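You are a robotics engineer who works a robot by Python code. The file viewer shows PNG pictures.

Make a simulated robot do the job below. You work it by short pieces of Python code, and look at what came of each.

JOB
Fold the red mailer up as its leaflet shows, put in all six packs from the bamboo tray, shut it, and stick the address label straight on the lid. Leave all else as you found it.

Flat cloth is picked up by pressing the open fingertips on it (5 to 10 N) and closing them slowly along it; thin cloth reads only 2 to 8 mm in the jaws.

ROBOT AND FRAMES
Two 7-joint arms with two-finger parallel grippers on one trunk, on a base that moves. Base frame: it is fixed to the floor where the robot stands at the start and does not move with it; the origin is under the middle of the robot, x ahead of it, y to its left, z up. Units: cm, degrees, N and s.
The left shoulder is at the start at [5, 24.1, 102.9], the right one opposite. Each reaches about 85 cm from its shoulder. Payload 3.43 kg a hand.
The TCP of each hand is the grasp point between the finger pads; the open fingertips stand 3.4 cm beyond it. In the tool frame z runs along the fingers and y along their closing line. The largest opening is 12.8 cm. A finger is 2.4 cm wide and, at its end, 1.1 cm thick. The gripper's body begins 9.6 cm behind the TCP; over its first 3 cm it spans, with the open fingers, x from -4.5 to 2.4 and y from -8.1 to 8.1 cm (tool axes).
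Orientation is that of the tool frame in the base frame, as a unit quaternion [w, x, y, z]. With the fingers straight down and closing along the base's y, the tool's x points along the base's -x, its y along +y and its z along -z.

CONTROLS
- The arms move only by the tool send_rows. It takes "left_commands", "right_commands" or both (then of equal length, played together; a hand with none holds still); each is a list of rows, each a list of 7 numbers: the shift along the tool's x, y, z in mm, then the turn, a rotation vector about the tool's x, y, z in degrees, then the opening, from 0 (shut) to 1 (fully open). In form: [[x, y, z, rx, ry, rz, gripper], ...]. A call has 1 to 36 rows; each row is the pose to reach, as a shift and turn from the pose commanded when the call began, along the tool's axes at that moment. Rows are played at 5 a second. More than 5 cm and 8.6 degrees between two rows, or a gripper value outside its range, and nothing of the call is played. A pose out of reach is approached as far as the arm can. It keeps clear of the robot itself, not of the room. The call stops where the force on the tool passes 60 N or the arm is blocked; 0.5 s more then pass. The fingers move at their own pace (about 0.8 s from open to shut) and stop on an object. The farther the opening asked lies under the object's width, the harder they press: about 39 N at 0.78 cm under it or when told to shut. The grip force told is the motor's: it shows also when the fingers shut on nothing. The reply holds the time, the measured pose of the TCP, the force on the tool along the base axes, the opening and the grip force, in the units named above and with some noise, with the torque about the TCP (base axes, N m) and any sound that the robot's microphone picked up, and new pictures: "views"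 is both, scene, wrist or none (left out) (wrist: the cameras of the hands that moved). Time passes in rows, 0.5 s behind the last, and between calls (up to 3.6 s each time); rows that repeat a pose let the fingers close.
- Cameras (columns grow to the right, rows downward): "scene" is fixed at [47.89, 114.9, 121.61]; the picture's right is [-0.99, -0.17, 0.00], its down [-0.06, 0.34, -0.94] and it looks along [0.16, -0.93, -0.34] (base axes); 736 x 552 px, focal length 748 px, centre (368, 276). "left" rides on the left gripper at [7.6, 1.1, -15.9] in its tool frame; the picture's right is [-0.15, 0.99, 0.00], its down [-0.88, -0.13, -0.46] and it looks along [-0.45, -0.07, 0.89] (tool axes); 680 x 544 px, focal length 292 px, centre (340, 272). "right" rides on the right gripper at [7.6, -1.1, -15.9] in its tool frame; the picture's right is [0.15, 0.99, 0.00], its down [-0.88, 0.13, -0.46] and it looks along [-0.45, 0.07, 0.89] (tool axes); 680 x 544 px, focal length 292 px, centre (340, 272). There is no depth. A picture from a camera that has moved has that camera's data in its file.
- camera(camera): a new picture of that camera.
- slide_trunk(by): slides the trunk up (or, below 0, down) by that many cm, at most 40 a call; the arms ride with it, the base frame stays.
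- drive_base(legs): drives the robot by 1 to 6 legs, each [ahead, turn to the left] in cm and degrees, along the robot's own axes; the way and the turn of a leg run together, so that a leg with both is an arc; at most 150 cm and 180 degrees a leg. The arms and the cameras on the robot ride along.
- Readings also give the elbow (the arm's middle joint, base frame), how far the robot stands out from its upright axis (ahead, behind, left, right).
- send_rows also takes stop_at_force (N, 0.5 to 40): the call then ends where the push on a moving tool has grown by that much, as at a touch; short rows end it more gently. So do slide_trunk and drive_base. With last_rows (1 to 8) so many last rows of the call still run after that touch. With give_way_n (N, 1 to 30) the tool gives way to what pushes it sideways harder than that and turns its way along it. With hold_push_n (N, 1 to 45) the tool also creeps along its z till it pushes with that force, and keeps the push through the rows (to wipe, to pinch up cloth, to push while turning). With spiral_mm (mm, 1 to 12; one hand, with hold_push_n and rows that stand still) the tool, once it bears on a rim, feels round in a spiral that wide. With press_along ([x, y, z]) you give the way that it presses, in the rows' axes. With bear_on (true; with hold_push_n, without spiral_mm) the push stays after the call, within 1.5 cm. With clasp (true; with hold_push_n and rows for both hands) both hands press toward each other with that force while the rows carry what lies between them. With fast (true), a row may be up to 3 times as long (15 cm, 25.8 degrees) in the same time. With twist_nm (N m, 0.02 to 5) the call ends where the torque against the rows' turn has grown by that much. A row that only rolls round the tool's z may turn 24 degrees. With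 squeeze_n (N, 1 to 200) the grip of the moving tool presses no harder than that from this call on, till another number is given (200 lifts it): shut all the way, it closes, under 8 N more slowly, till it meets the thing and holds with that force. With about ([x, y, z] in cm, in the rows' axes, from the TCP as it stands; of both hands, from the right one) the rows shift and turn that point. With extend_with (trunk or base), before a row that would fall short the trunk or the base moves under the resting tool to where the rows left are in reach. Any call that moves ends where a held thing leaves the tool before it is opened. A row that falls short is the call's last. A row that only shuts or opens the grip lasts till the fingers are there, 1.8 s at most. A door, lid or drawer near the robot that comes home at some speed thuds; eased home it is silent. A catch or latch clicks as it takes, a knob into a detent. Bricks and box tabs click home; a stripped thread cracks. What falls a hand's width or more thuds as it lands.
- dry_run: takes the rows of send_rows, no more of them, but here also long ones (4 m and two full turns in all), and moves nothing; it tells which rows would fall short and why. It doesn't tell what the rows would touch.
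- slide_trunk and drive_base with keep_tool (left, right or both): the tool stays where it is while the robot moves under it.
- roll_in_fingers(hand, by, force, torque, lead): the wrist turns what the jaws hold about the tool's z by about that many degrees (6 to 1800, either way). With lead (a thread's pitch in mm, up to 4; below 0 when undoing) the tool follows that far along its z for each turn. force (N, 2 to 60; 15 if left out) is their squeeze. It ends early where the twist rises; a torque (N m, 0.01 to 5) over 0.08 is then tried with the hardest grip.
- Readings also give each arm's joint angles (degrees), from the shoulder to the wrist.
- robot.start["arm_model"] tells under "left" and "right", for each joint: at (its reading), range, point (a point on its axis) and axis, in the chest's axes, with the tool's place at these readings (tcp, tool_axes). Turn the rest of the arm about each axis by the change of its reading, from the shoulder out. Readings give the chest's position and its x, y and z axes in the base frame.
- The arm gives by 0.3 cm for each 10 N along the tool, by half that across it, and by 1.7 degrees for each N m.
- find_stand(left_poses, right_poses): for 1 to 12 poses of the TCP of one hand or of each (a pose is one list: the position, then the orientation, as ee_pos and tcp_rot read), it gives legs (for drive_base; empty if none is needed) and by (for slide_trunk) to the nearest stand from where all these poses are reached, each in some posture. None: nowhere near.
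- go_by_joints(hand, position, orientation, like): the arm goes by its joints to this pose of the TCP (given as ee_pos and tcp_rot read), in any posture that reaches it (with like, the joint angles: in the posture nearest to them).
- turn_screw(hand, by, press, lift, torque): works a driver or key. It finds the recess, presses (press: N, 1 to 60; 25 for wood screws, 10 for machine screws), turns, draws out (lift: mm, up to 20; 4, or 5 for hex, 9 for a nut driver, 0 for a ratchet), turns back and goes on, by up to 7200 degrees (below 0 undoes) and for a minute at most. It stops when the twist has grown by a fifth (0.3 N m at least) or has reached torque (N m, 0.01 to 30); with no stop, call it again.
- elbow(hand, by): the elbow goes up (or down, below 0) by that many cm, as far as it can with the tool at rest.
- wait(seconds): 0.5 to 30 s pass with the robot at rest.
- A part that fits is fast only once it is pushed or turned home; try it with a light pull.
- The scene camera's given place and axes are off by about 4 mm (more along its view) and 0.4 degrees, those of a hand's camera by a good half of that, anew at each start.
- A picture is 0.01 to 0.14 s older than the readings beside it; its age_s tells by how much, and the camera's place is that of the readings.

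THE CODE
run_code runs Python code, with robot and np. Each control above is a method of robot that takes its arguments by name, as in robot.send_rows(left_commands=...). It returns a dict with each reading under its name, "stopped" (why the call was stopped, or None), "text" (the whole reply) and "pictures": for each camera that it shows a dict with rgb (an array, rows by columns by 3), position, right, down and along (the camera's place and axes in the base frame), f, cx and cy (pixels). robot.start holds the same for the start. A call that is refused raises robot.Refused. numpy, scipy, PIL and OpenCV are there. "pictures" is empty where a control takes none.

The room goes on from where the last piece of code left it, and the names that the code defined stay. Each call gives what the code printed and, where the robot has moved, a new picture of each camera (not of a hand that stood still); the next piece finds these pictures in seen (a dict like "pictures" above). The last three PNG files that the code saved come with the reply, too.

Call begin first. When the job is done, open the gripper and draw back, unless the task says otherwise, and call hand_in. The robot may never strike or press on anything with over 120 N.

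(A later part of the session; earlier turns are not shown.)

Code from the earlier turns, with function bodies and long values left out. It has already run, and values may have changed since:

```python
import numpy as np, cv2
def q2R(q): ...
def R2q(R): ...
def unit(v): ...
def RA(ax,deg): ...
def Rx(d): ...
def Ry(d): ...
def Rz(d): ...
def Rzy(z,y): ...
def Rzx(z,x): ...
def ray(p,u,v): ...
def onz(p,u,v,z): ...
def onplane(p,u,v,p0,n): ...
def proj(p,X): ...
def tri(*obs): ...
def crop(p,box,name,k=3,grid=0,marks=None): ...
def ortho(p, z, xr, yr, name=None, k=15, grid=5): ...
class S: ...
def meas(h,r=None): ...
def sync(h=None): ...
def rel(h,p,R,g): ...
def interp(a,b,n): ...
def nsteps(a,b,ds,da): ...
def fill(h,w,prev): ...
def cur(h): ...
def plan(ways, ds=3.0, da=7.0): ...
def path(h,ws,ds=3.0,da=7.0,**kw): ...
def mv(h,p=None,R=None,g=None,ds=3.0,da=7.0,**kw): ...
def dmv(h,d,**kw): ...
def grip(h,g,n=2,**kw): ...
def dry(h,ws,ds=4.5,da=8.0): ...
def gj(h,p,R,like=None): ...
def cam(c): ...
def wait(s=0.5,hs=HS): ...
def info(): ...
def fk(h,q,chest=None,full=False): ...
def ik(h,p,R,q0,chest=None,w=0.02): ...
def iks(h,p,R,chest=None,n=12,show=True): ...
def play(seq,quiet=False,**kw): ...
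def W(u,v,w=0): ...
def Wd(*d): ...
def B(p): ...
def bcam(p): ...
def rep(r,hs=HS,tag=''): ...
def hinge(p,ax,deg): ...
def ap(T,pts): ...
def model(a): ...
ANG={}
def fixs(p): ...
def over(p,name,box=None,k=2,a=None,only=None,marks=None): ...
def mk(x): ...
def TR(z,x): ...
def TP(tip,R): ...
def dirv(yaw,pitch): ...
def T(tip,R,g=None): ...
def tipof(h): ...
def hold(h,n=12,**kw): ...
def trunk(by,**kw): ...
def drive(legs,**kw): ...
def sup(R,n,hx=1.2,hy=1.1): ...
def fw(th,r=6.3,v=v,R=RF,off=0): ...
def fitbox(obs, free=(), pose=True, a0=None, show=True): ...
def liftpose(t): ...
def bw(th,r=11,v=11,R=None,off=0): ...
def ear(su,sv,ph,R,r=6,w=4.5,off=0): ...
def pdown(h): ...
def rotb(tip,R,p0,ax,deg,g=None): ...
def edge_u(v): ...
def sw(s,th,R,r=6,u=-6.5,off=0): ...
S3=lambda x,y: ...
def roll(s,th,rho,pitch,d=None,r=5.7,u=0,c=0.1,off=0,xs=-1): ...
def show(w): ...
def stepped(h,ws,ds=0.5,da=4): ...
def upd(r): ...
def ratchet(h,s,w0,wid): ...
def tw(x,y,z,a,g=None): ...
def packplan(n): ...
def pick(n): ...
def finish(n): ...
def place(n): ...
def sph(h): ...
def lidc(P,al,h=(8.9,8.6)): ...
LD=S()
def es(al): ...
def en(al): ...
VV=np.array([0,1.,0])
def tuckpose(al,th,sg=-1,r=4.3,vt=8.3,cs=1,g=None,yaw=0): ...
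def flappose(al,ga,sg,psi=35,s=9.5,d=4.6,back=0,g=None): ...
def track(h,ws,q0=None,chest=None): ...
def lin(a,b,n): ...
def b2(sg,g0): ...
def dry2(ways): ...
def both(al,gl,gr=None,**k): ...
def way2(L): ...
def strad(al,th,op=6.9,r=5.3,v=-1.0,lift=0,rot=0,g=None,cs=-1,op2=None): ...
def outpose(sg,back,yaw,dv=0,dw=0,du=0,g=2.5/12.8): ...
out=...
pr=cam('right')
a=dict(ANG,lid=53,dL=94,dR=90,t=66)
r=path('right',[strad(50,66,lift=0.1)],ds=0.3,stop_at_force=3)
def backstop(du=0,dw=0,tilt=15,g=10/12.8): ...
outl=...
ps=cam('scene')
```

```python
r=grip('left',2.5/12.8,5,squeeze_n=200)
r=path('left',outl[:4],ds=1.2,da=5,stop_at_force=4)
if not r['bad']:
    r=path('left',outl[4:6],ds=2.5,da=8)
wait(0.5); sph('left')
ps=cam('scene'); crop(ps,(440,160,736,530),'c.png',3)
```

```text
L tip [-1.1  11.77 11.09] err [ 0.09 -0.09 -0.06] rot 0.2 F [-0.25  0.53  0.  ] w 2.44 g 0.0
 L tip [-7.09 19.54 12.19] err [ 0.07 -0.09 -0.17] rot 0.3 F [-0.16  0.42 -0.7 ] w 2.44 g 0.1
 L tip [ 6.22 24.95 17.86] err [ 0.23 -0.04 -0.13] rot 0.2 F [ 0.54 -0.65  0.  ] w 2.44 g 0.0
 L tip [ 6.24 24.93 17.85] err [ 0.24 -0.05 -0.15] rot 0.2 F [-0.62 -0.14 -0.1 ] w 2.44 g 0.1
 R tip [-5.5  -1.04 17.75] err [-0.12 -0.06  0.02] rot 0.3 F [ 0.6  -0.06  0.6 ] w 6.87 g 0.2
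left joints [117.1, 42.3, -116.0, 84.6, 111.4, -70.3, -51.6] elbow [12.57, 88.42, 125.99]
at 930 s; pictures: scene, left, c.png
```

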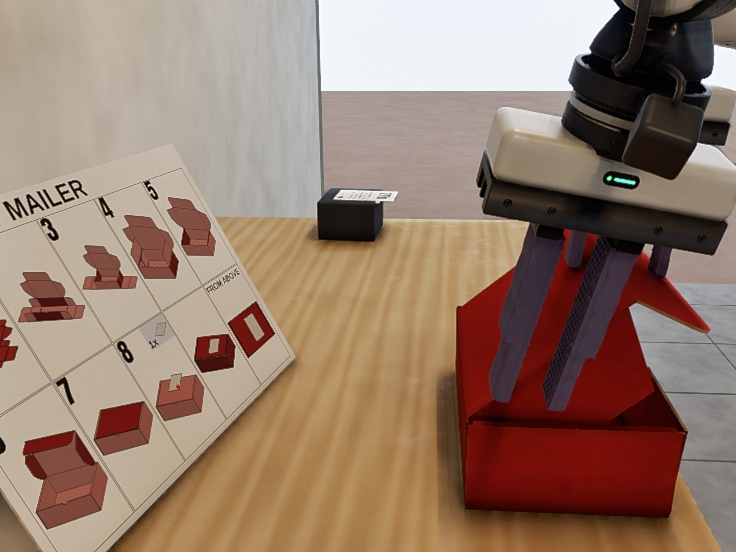

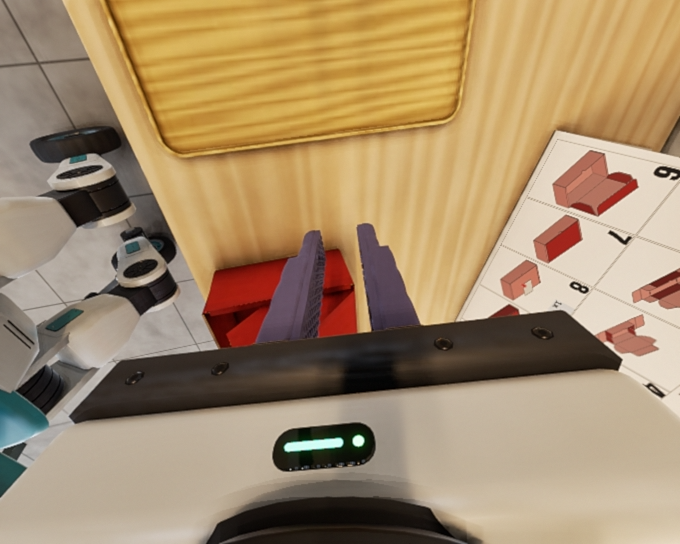

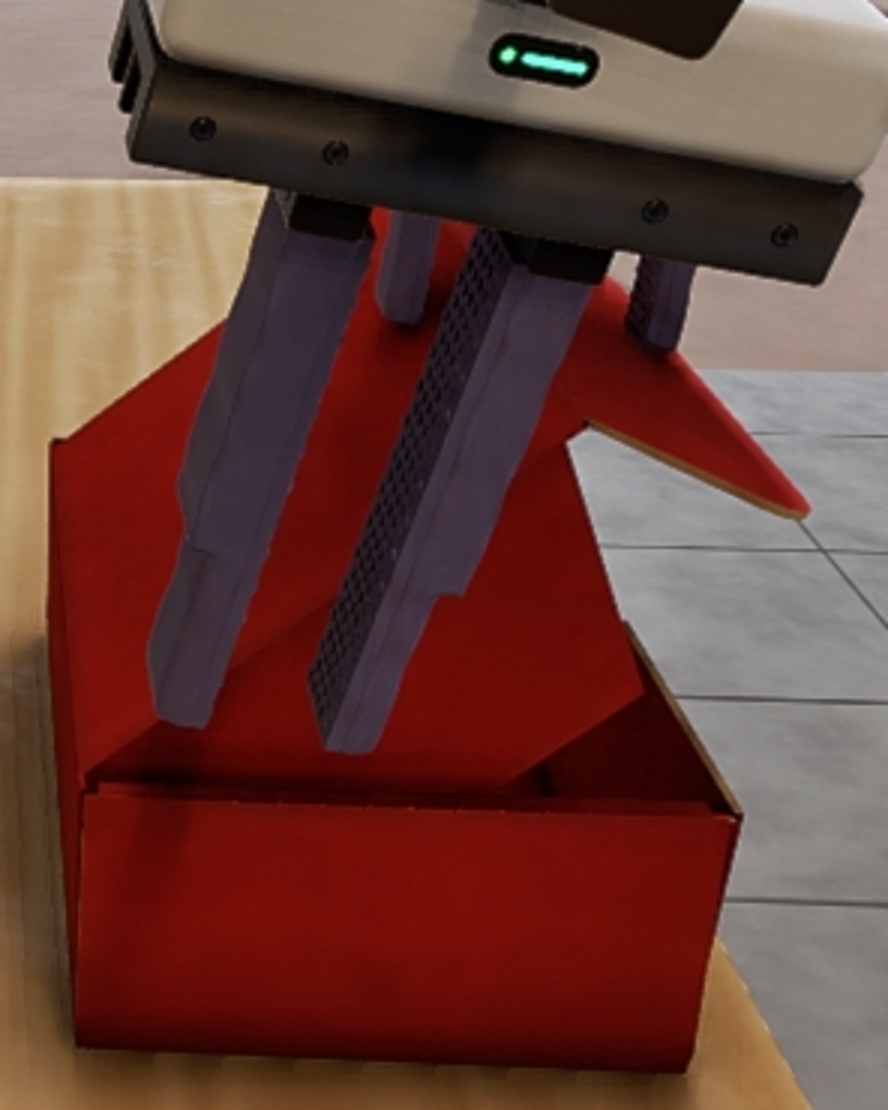

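```python
r=drive([[7,0]],keep_tool='both'); info()
def backstop(du=0,dw=0,tilt=22,g=8/12.8):
    t=np.radians(tilt); R=TR([0,-np.sin(t),-np.cos(t)],[1,0,0])
    return T([9.25+1.2+du,-1.5,4.6+dw],R,g)
tob=[T([14,21,14],backstop()[1],8/12.8),T([14,10,8],backstop()[1]),backstop(3,1),backstop(1.5)]
dry('left',tob+[backstop()]); track('left',tob+[backstop()]);
dry('right',[strad(50,66),strad(52,102),strad(68,102),strad(68,102,rot=25)]);
```

```text
L tip [ 6.27 24.93 17.88] err [ 0.27 -0.04 -0.12] rot 0.1 F [0.31 0.07 0.1 ] w 2.44 g 0.0
 R tip [-5.37 -1.1  17.83] err [ 0.02 -0.1   0.1 ] rot 0.4 F [0.71 0.03 0.4 ] w 6.87 g 0.0
[-1.88, 43.12, 6.5]
clock 931.7
left_joint angles [122.7, 51.8, -117.4, 103.6, 107.4, -70.0, -41.8]
left_elbow [15.25, 92.19, 126.1]
right_joint angles [101.2, 20.3, -84.6, 110.7, 97.4, -95.1, 2.3]
right_elbow [35.54, 13.77, 121.42]
trunk travel left (down, up) [-32.8, 7.3]
robot x, y, heading [-1.88, 43.12, 6.5]
chest position [-2.02, 42.73, 115.64]
stands out [54.1, 28.0, 54.5, 38.5]
every row is in reach
   [  87.   36.  -78.   66.  103.  -88. -152.] err 0.0 m 20 elb [-13.  43.  35.] wr [14. 31. 39.]
   [  81.   25.  -78.   66.   96.  -80. -142.] err 0.0 m 30 elb [-11.  37.  31.] wr [14. 20. 33.]
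   [  79.    9.  -80.   57.   92.  -76. -135.] err 0.0 m 32 elb [-9. 29. 30.] wr [13.  9. 31.]
   [  78.   11.  -80.   63.   91.  -74. -132.] err 0.0 m 34 elb [-9. 30. 30.] wr [12.  9. 30.]
   [  78.   13.  -81.   68.   90.  -74. -129.] err 0.0 m 36 elb [-9. 31. 30.] wr [10.  9. 30.]
every row is in reach
at 932 s; pictures: scene
```

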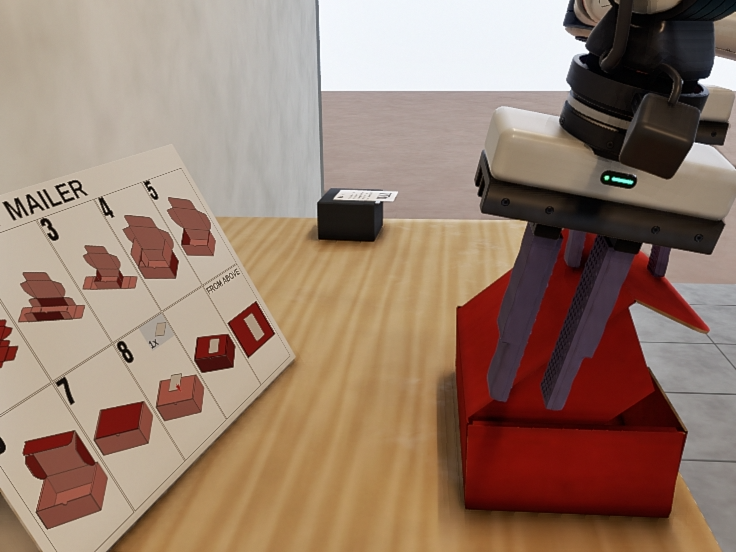

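```python
r=path('left',tob[:2],ds=2.5,da=8)
r=path('left',tob[2:],ds=1.5,stop_at_force=3); sph('left')
pl=cam('left'); ps=cam('scene'); a=dict(ANG,lid=52.5,dL=90,dR=90,t=66)
over(pl,'a.png',(100,100,580,370),2.5,a=a,only=('lid','b','base'))
over(ps,'c.png',(340,160,736,530),2.6,a=a,only=('lid','t','dL','sL','f','b'))
```

```text
L tip [14.06 10.    8.02] err [ 0.06 -0.01  0.03] rot 0.3 F [-0.35 -0.57 -0.4 ] w 8.02 g 0.0
 L tip [11.9  -1.57  4.8 ] err [-0.04 -0.09  0.21] rot 0.4 F [-0.44 -0.36  0.  ] w 8.02 g 0.0
left joints [90.1, 10.9, -102.3, 63.3, 111.1, -62.7, -134.3] elbow [30.41, 74.54, 115.23]
at 942 s; pictures: scene, left, a.png, c.png
```

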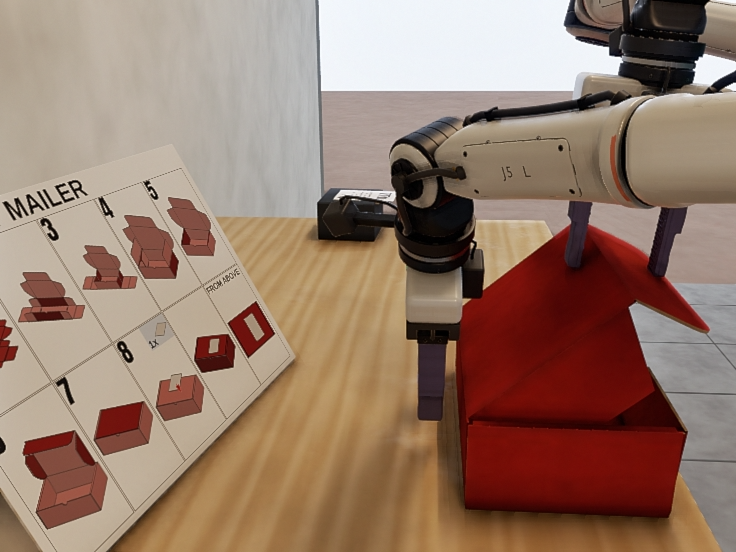

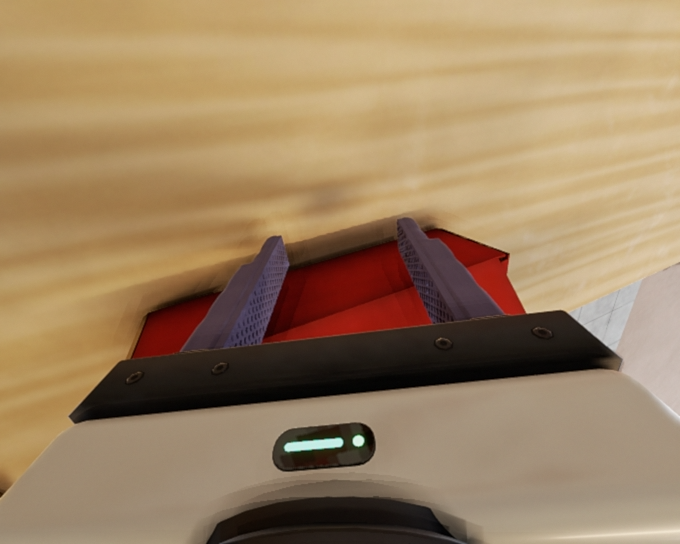

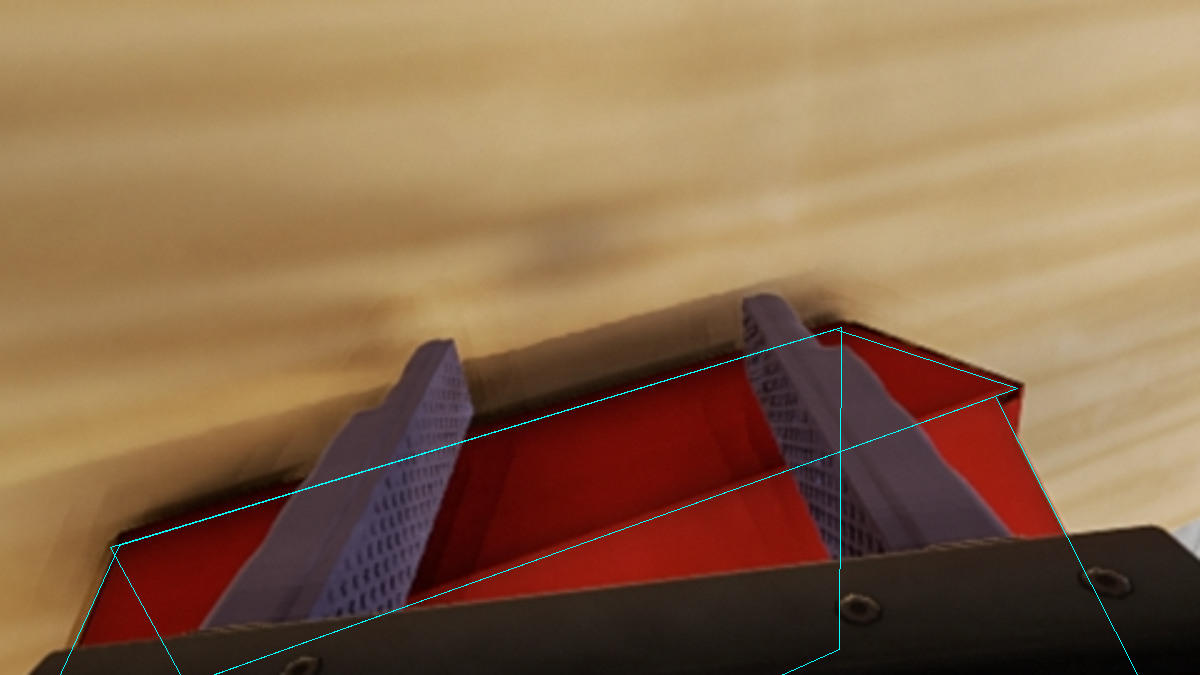

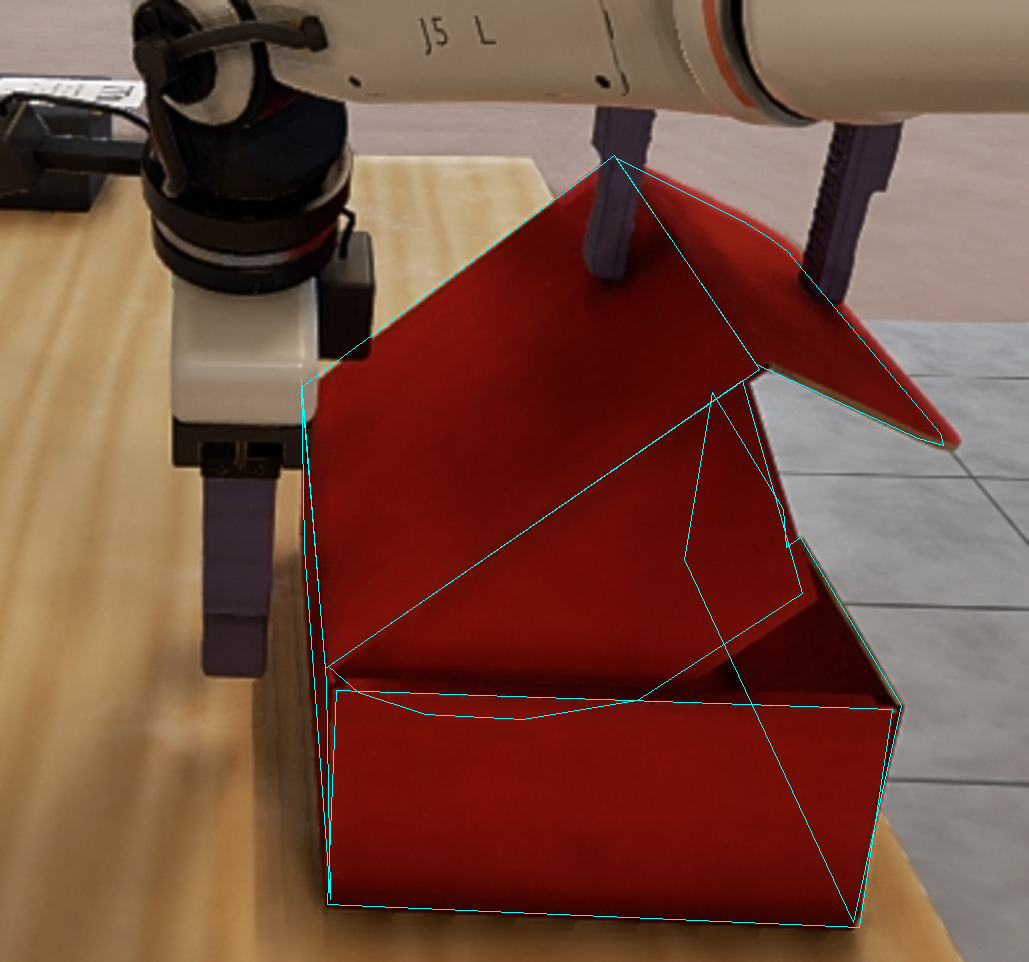

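```python
r=path('left',[backstop(0.05)],ds=0.25,stop_at_force=2.5)
seq=[strad(a,t) for a,t in lin((50,66),(55,102),14)]
r=path('right',seq,ds=0.6,da=4,stop_at_force=9); wait(0.5)
pr=cam('right'); ps=cam('scene'); a=dict(ANG,lid=58,dL=90,dR=90,t=102)
over(pr,'a.png',(140,0,540,370),2.6,a=a,only=('lid','t','f'))
over(ps,'c.png',(440,200,736,530),3.4,a=a,only=('lid','t','sL','f'))
```

```text
L tip [10.62 -1.59  4.65] err [ 0.14 -0.1   0.06] rot 0.3 F [0.21 0.08 0.3 ] w 8.02 g 0.0
 R tip [-3.94 -0.97 14.53] err [-0.17  0.01  0.1 ] rot 0.4 F [-2.6   0.14  1.9 ] w 6.89 g 2.1
 L tip [10.51 -1.53  4.57] err [ 0.02 -0.05 -0.02] rot 0.3 F [-0.13 -0.29 -0.2 ] w 8.02 g 0.1
 R tip [-3.95 -0.97 14.51] err [-0.17  0.01  0.08] rot 0.4 F [-3.01 -0.02  2.9 ] w 6.89 g 1.6
at 947 s; pictures: scene, right, left, a.png, c.png
```

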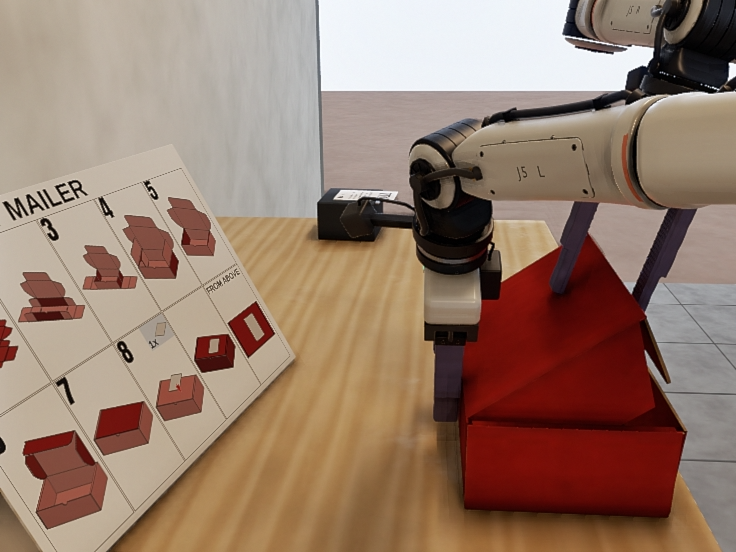

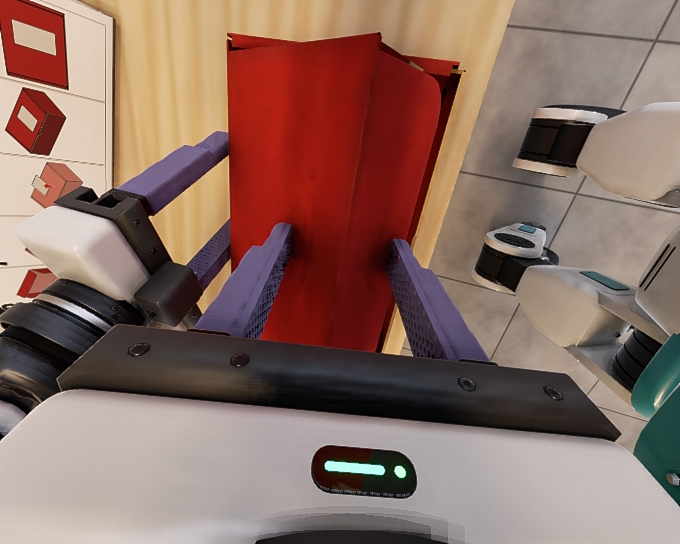

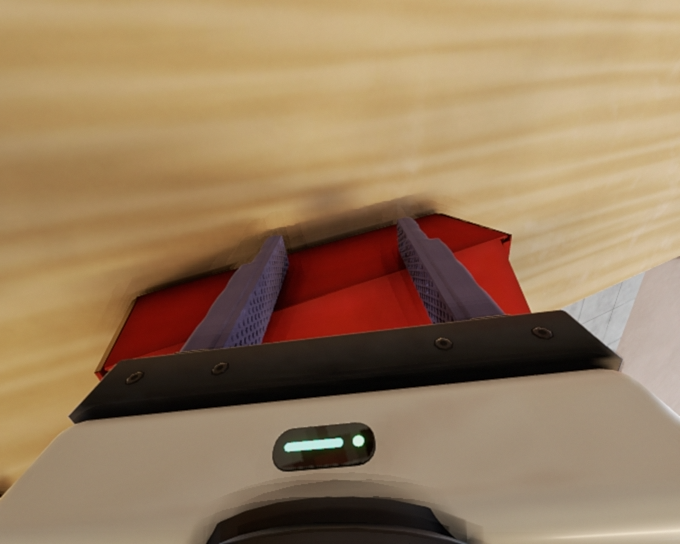

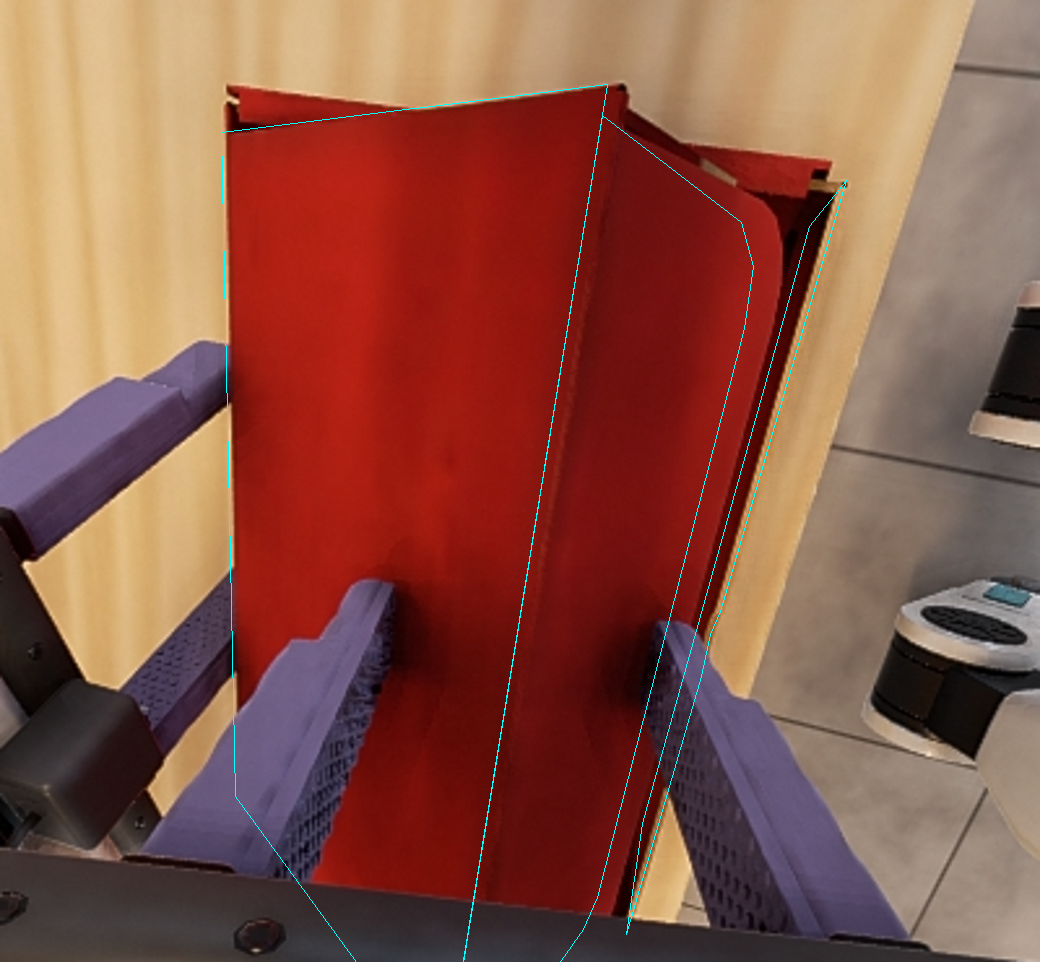

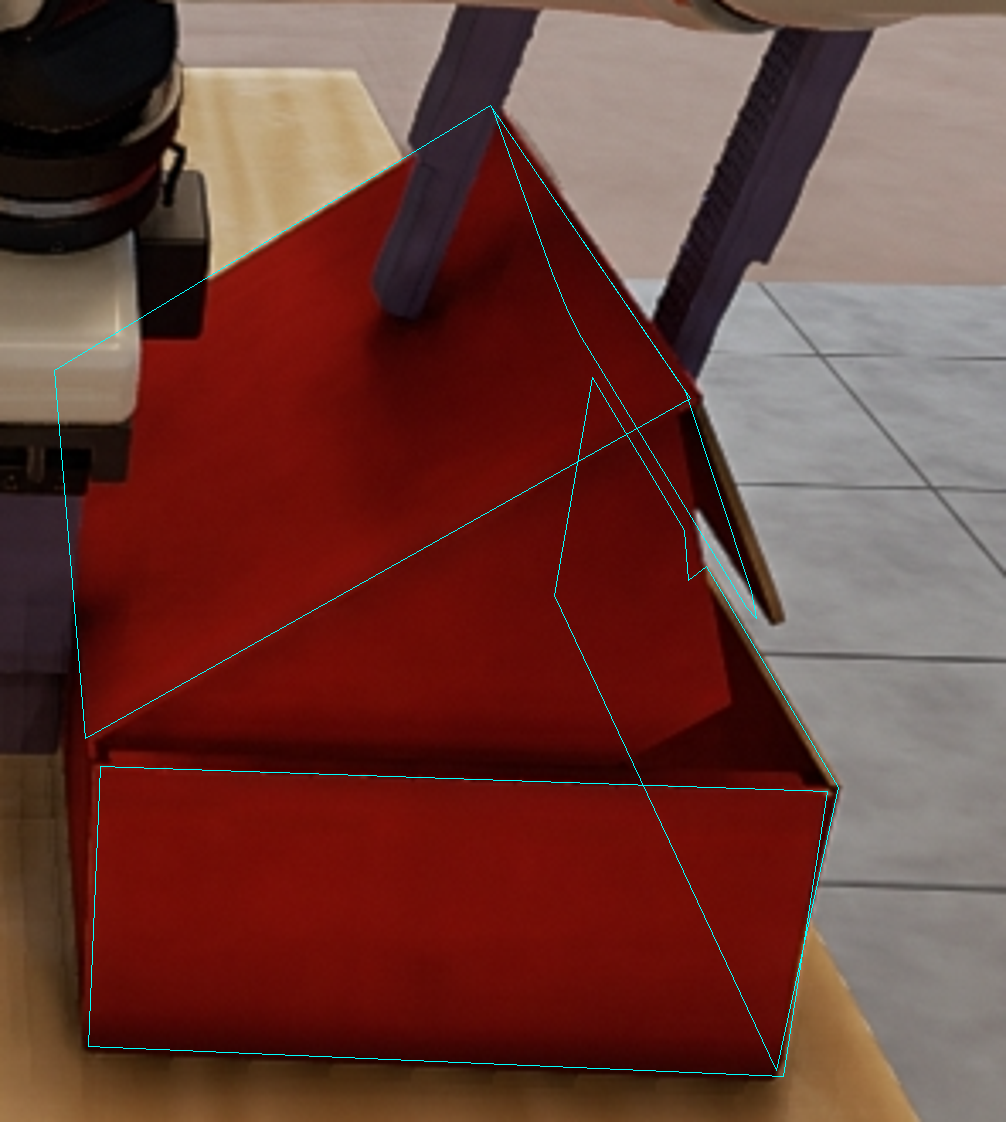

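```python
seq=[strad(a,t) for a,t in lin((55,102),(62,103),6)]
r=path('right',seq,ds=0.5,da=4,stop_at_force=6)
pr=cam('right'); ps=cam('scene'); a=dict(ANG,lid=65,dL=90,dR=90,t=100)
crop(pr,(340,20,520,370),'a.png',3)
crop(ps,(600,290,720,460),'c.png',6)
```

```text
R tip [-4.38 -1.03 12.88] err [-0.09 -0.04  0.09] rot 0.3 F [-1.67 -0.65  2.1 ] w 6.9 g 1.8
at 948 s; pictures: scene, right, a.png, c.png
```

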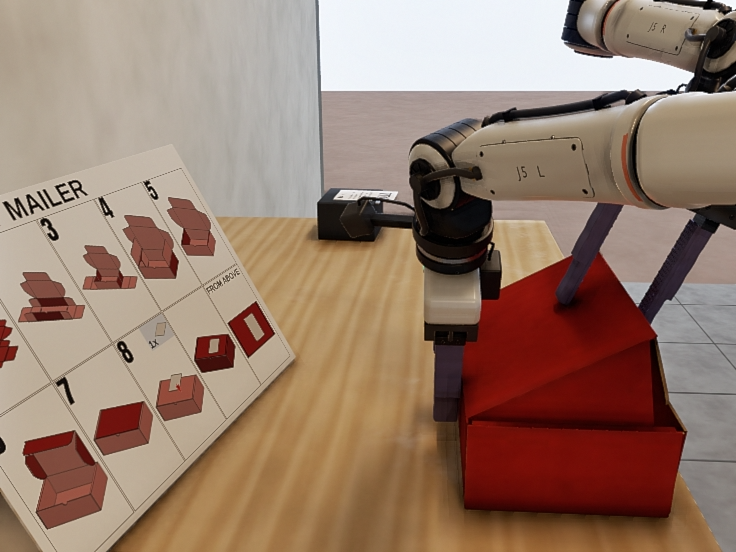

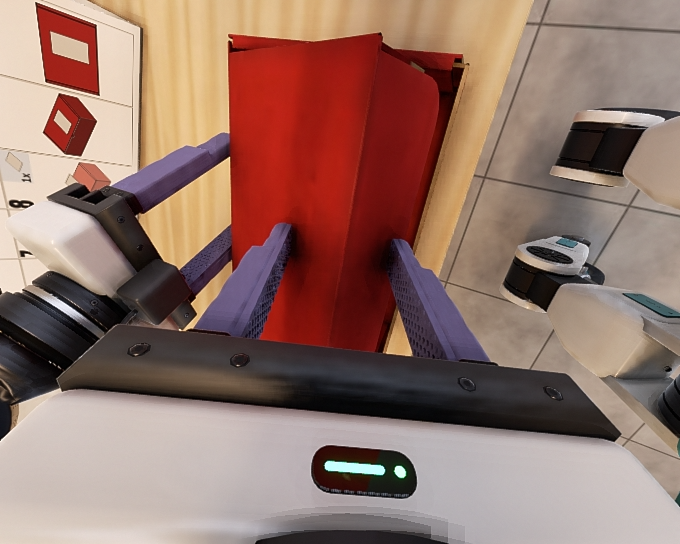

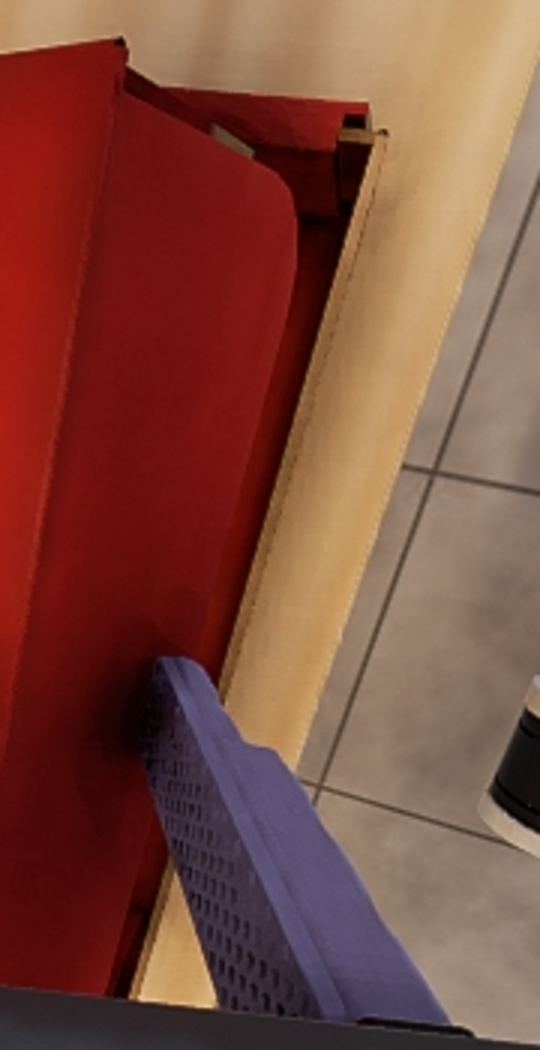

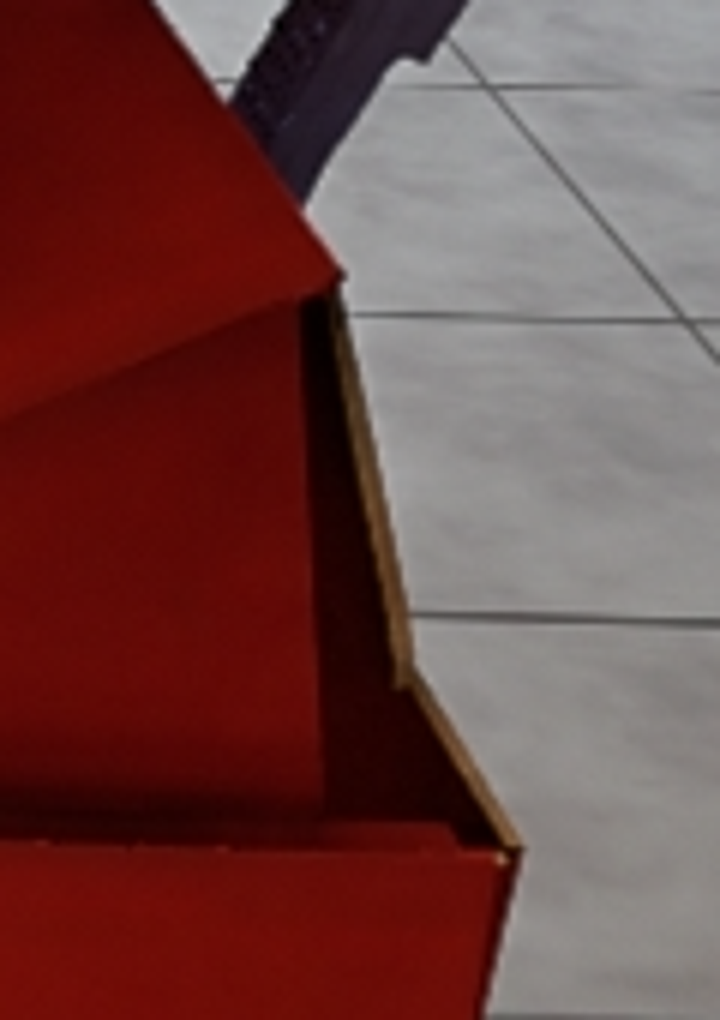

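```python
seq=[strad(a,t) for a,t in lin((62,103),(68.5,103),7)]
r=path('right',seq,ds=0.5,da=4,stop_at_force=4)
pr=cam('right'); ps=cam('scene')
crop(pr,(340,20,520,370),'a.png',3)
crop(ps,(600,290,720,460),'c.png',6)
```

```text
R tip [-4.64 -1.01 11.31] err [ 0.04 -0.01  0.06] rot 0.3 F [-1.94  0.78  1.8 ] w 6.89 g 0.7
at 950 s; pictures: scene, right, a.png, c.png
```

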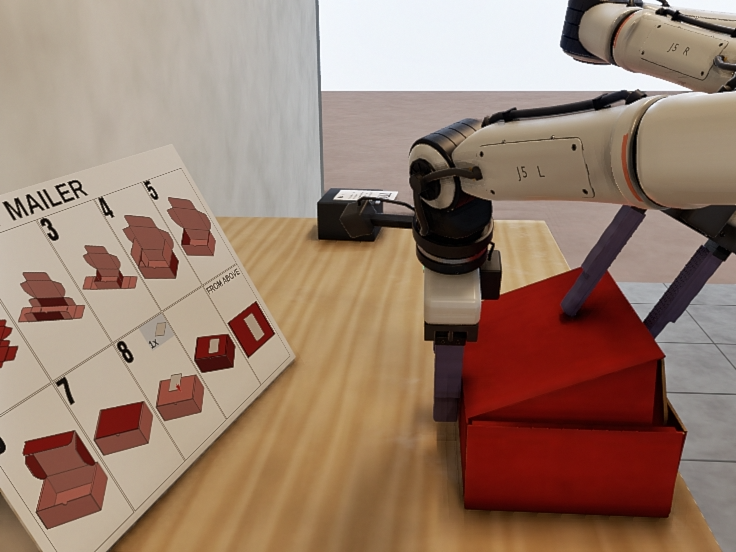

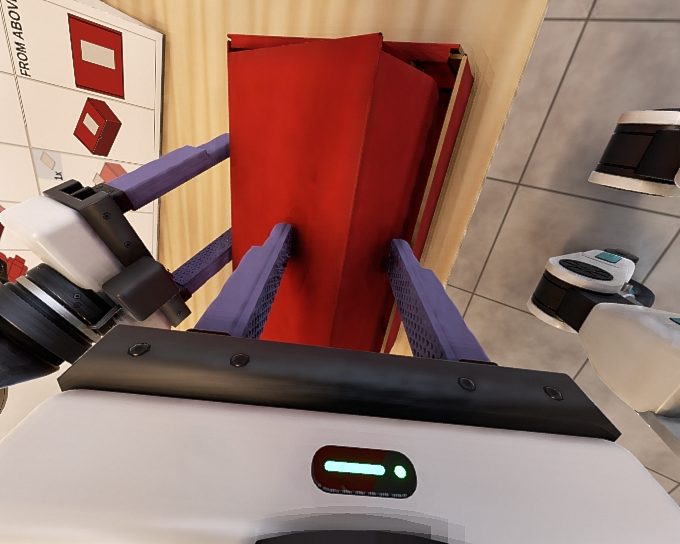

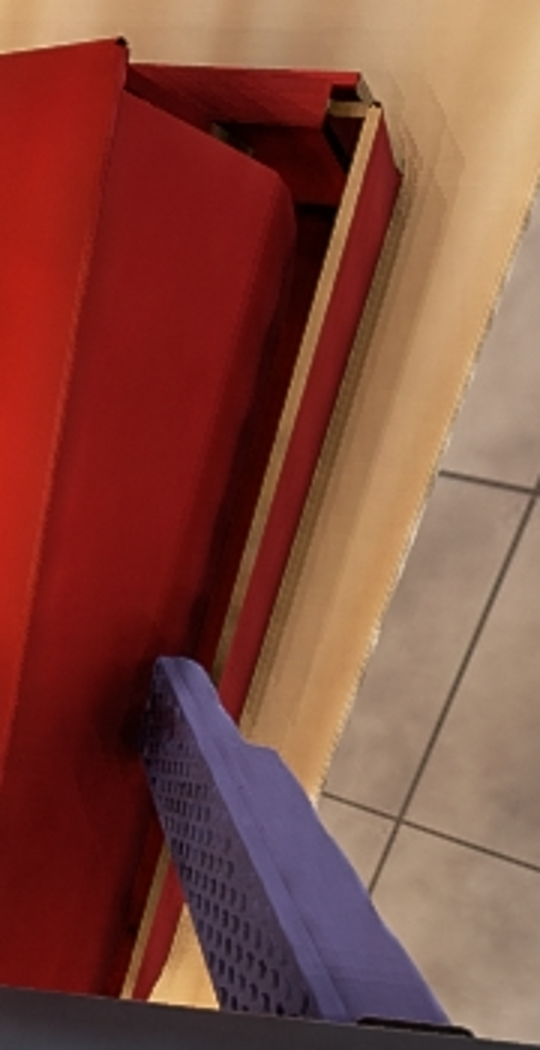

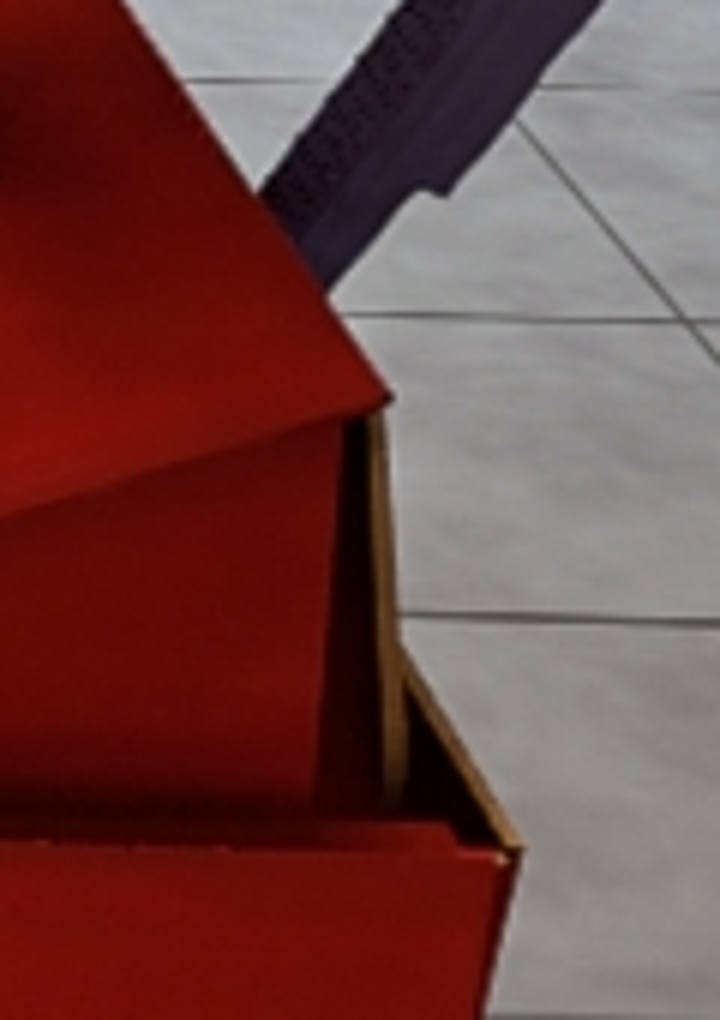

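```python
seq=[strad(a,103,rot=ro) for a,ro in lin((68.5,0),(72,28),9)]
r=path('right',seq,ds=0.6,da=4,stop_at_force=6)
if not r['bad']:
    r=path('left',[backstop(3,1),T([14,10,8],backstop()[1]),T([14,26,14],backstop()[1])],ds=2.5)
pr=cam('right'); ps=cam('scene')
crop(pr,(200,0,520,370),'a.png',2.5)
crop(ps,(440,240,720,530),'c.png',3.4)
```

```text
R tip [-5.34 -1.08 12.17] err [ 0.02 -0.09  0.19] rot 0.5 F [ 0.4  -0.04  3.7 ] w 6.89 g 0.3
 L tip [13.93 25.87 14.1 ] err [-0.07 -0.14  0.1 ] rot 0.2 F [-0.96 -0.61  0.2 ] w 8.02 g 0.1
at 956 s; pictures: scene, right, left, a.png, c.png
```

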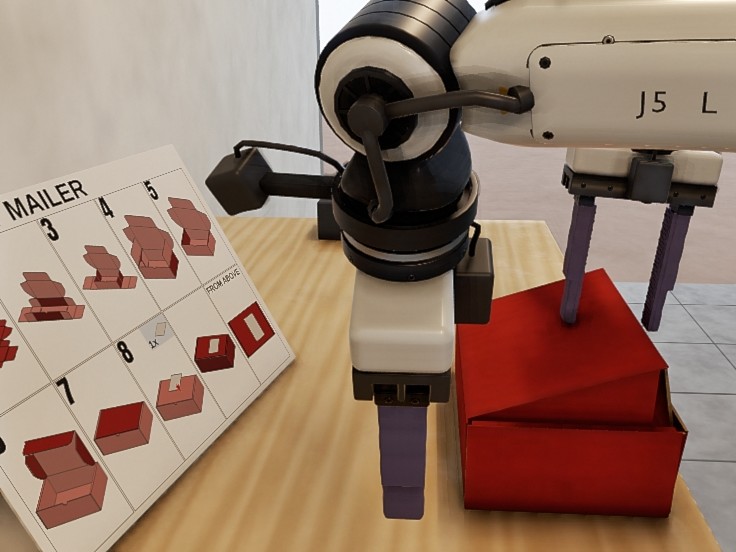

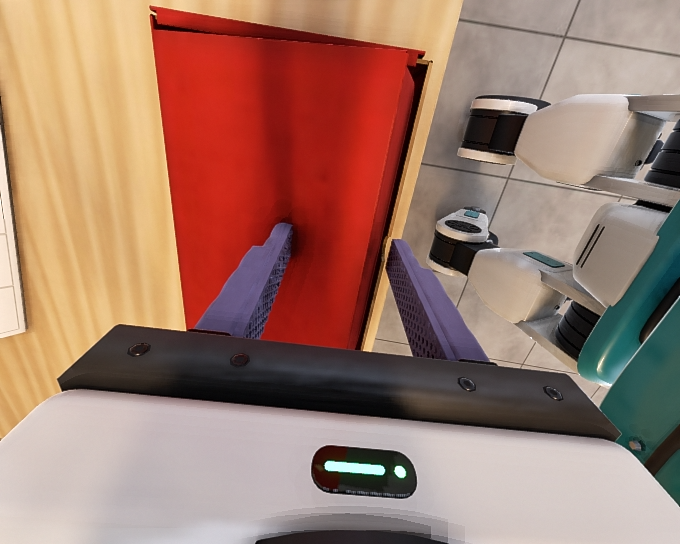

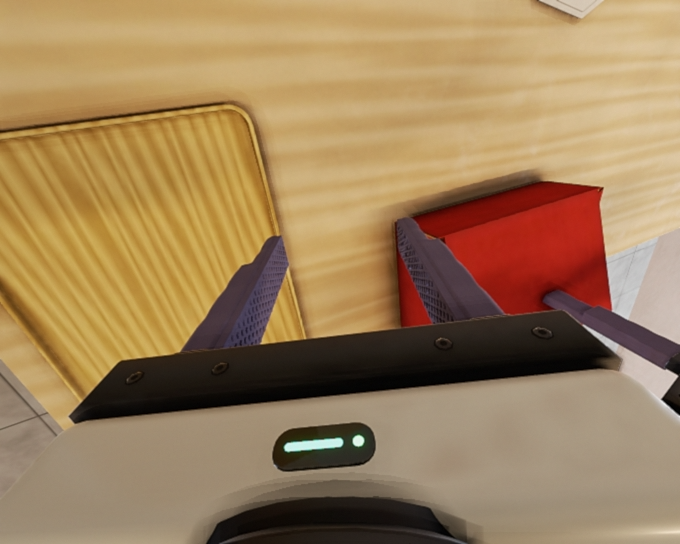

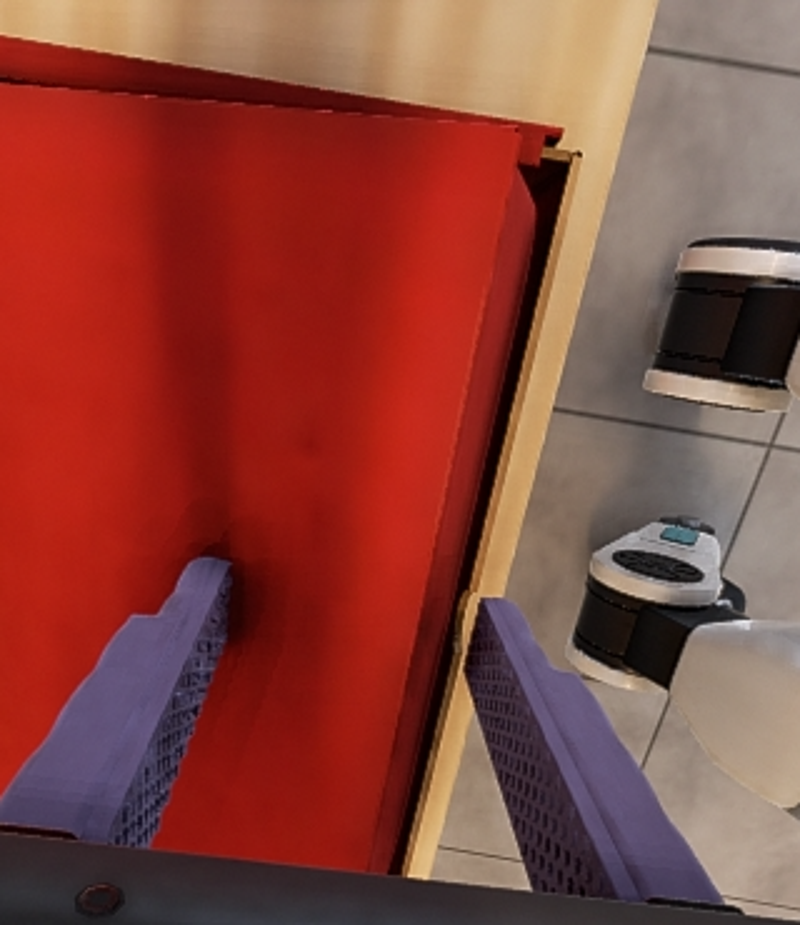

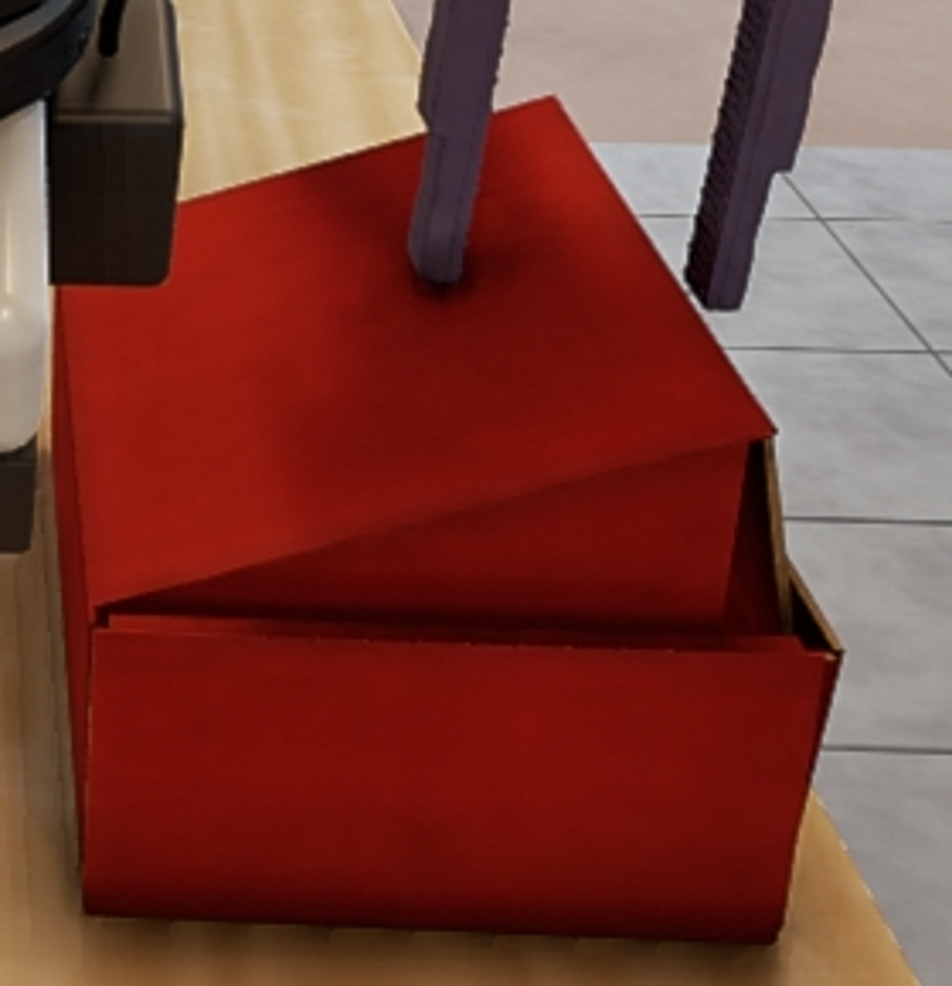

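```python
def lidpush(al,tau,a=5.45,op=6.9,v=-1.0):
    P1=LD.H+(LD.L-a)*es(al)-0.15*en(al); t=np.radians(tau)
    z=np.array([np.sin(t),0,-np.cos(t)]); y=np.array([-np.cos(t),0,-np.sin(t)])
    ex=max(0,-1.1*(y@-en(al))*-1) if False else max(0,1.1*(y@-en(al)))
    return T(P1+y*op/2-ex*en(al)+v*VV,TR(z,-VV),op/12.8)
w=lidpush(72,6); print(B(w[0]+3.4*w[1][:,2]),tipof('right'))
seq=[lidpush(a,t) for a,t in lin((72,6),(87,-7),12)]
r=path('right',seq,ds=0.5,da=4,stop_at_force=6); wait(0.5,['right'])
ps=cam('scene'); crop(ps,(440,240,720,530),'c.png',3.4)
```

```text
[-5.32 -1.   11.9 ] [-5.37 -1.   11.99]
 R tip [-5.98 -0.99  9.85] err [-0.11  0.01  0.05] rot 0.5 F [-0.39 -0.97  3.5 ] w 6.85 g 0.1
 R tip [-6.   -0.99  9.83] err [-0.12  0.01  0.03] rot 0.4 F [-0.99  0.19  3.  ] w 6.85 g 0.0
at 959 s; pictures: scene, right, c.png
```

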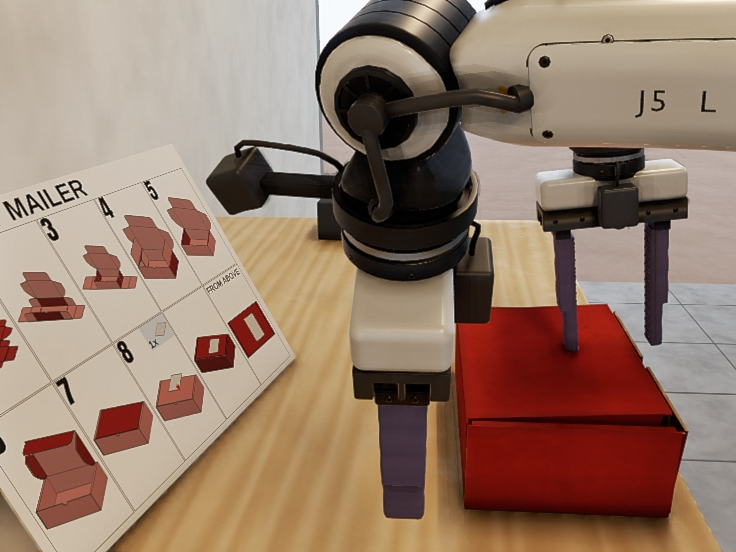

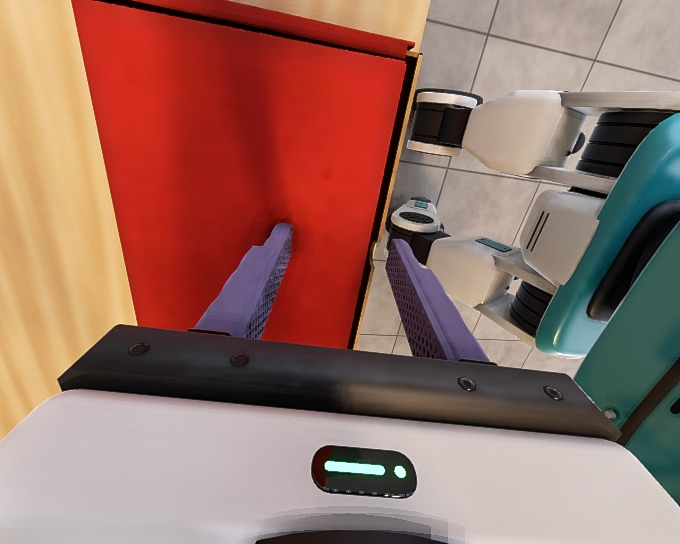

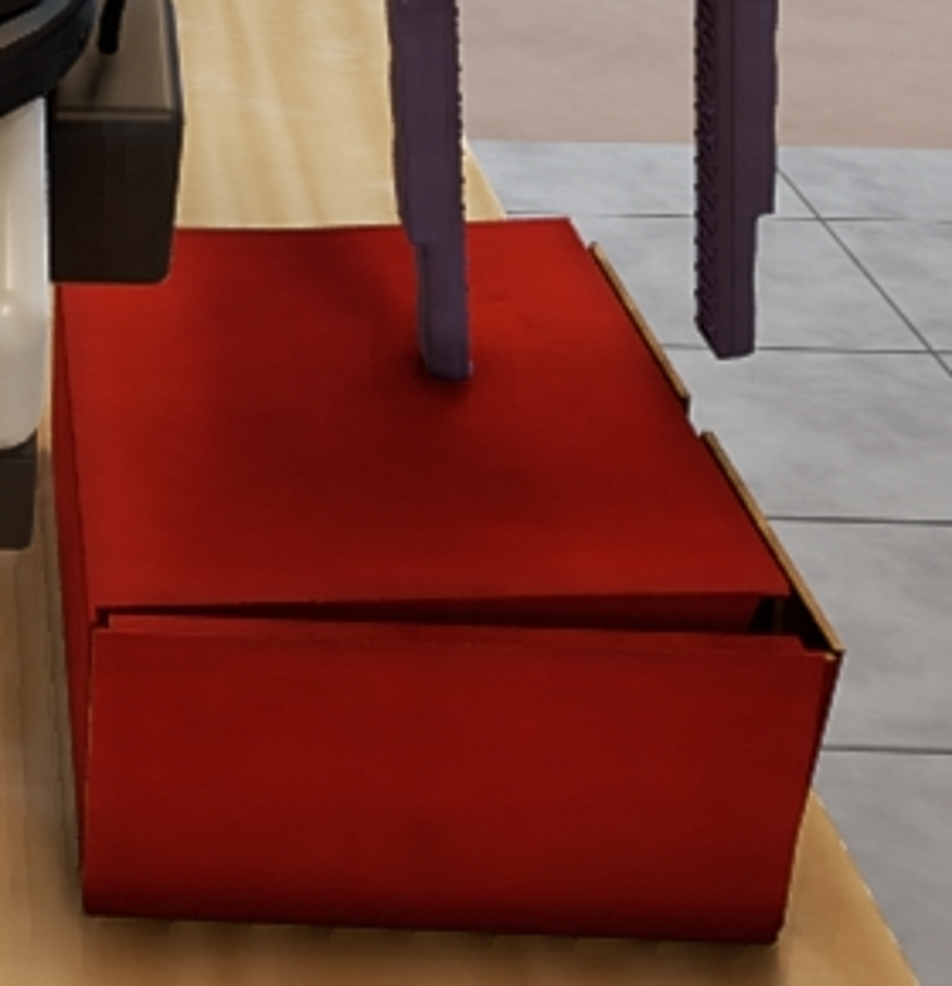

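```python
seq=[lidpush(a,t) for a,t in lin((87,-7),(94,-10),14)]
r=path('right',seq,ds=0.3,da=4,stop_at_force=8); wait(0.5,['right'])
ps=cam('scene'); crop(ps,(440,240,720,530),'c.png',3.4)
```

```text
R tip [-5.88 -0.91  8.95] err [-0.01  0.09  0.19] rot 0.4 F [-1.31 -1.08  5.6 ] w 6.84 g 0.1
 R tip [-5.88 -0.9   8.95] err [-0.01  0.1   0.19] rot 0.4 F [-2.05 -1.52  4.9 ] w 6.84 g 0.1
at 962 s; pictures: scene, right, c.png
```

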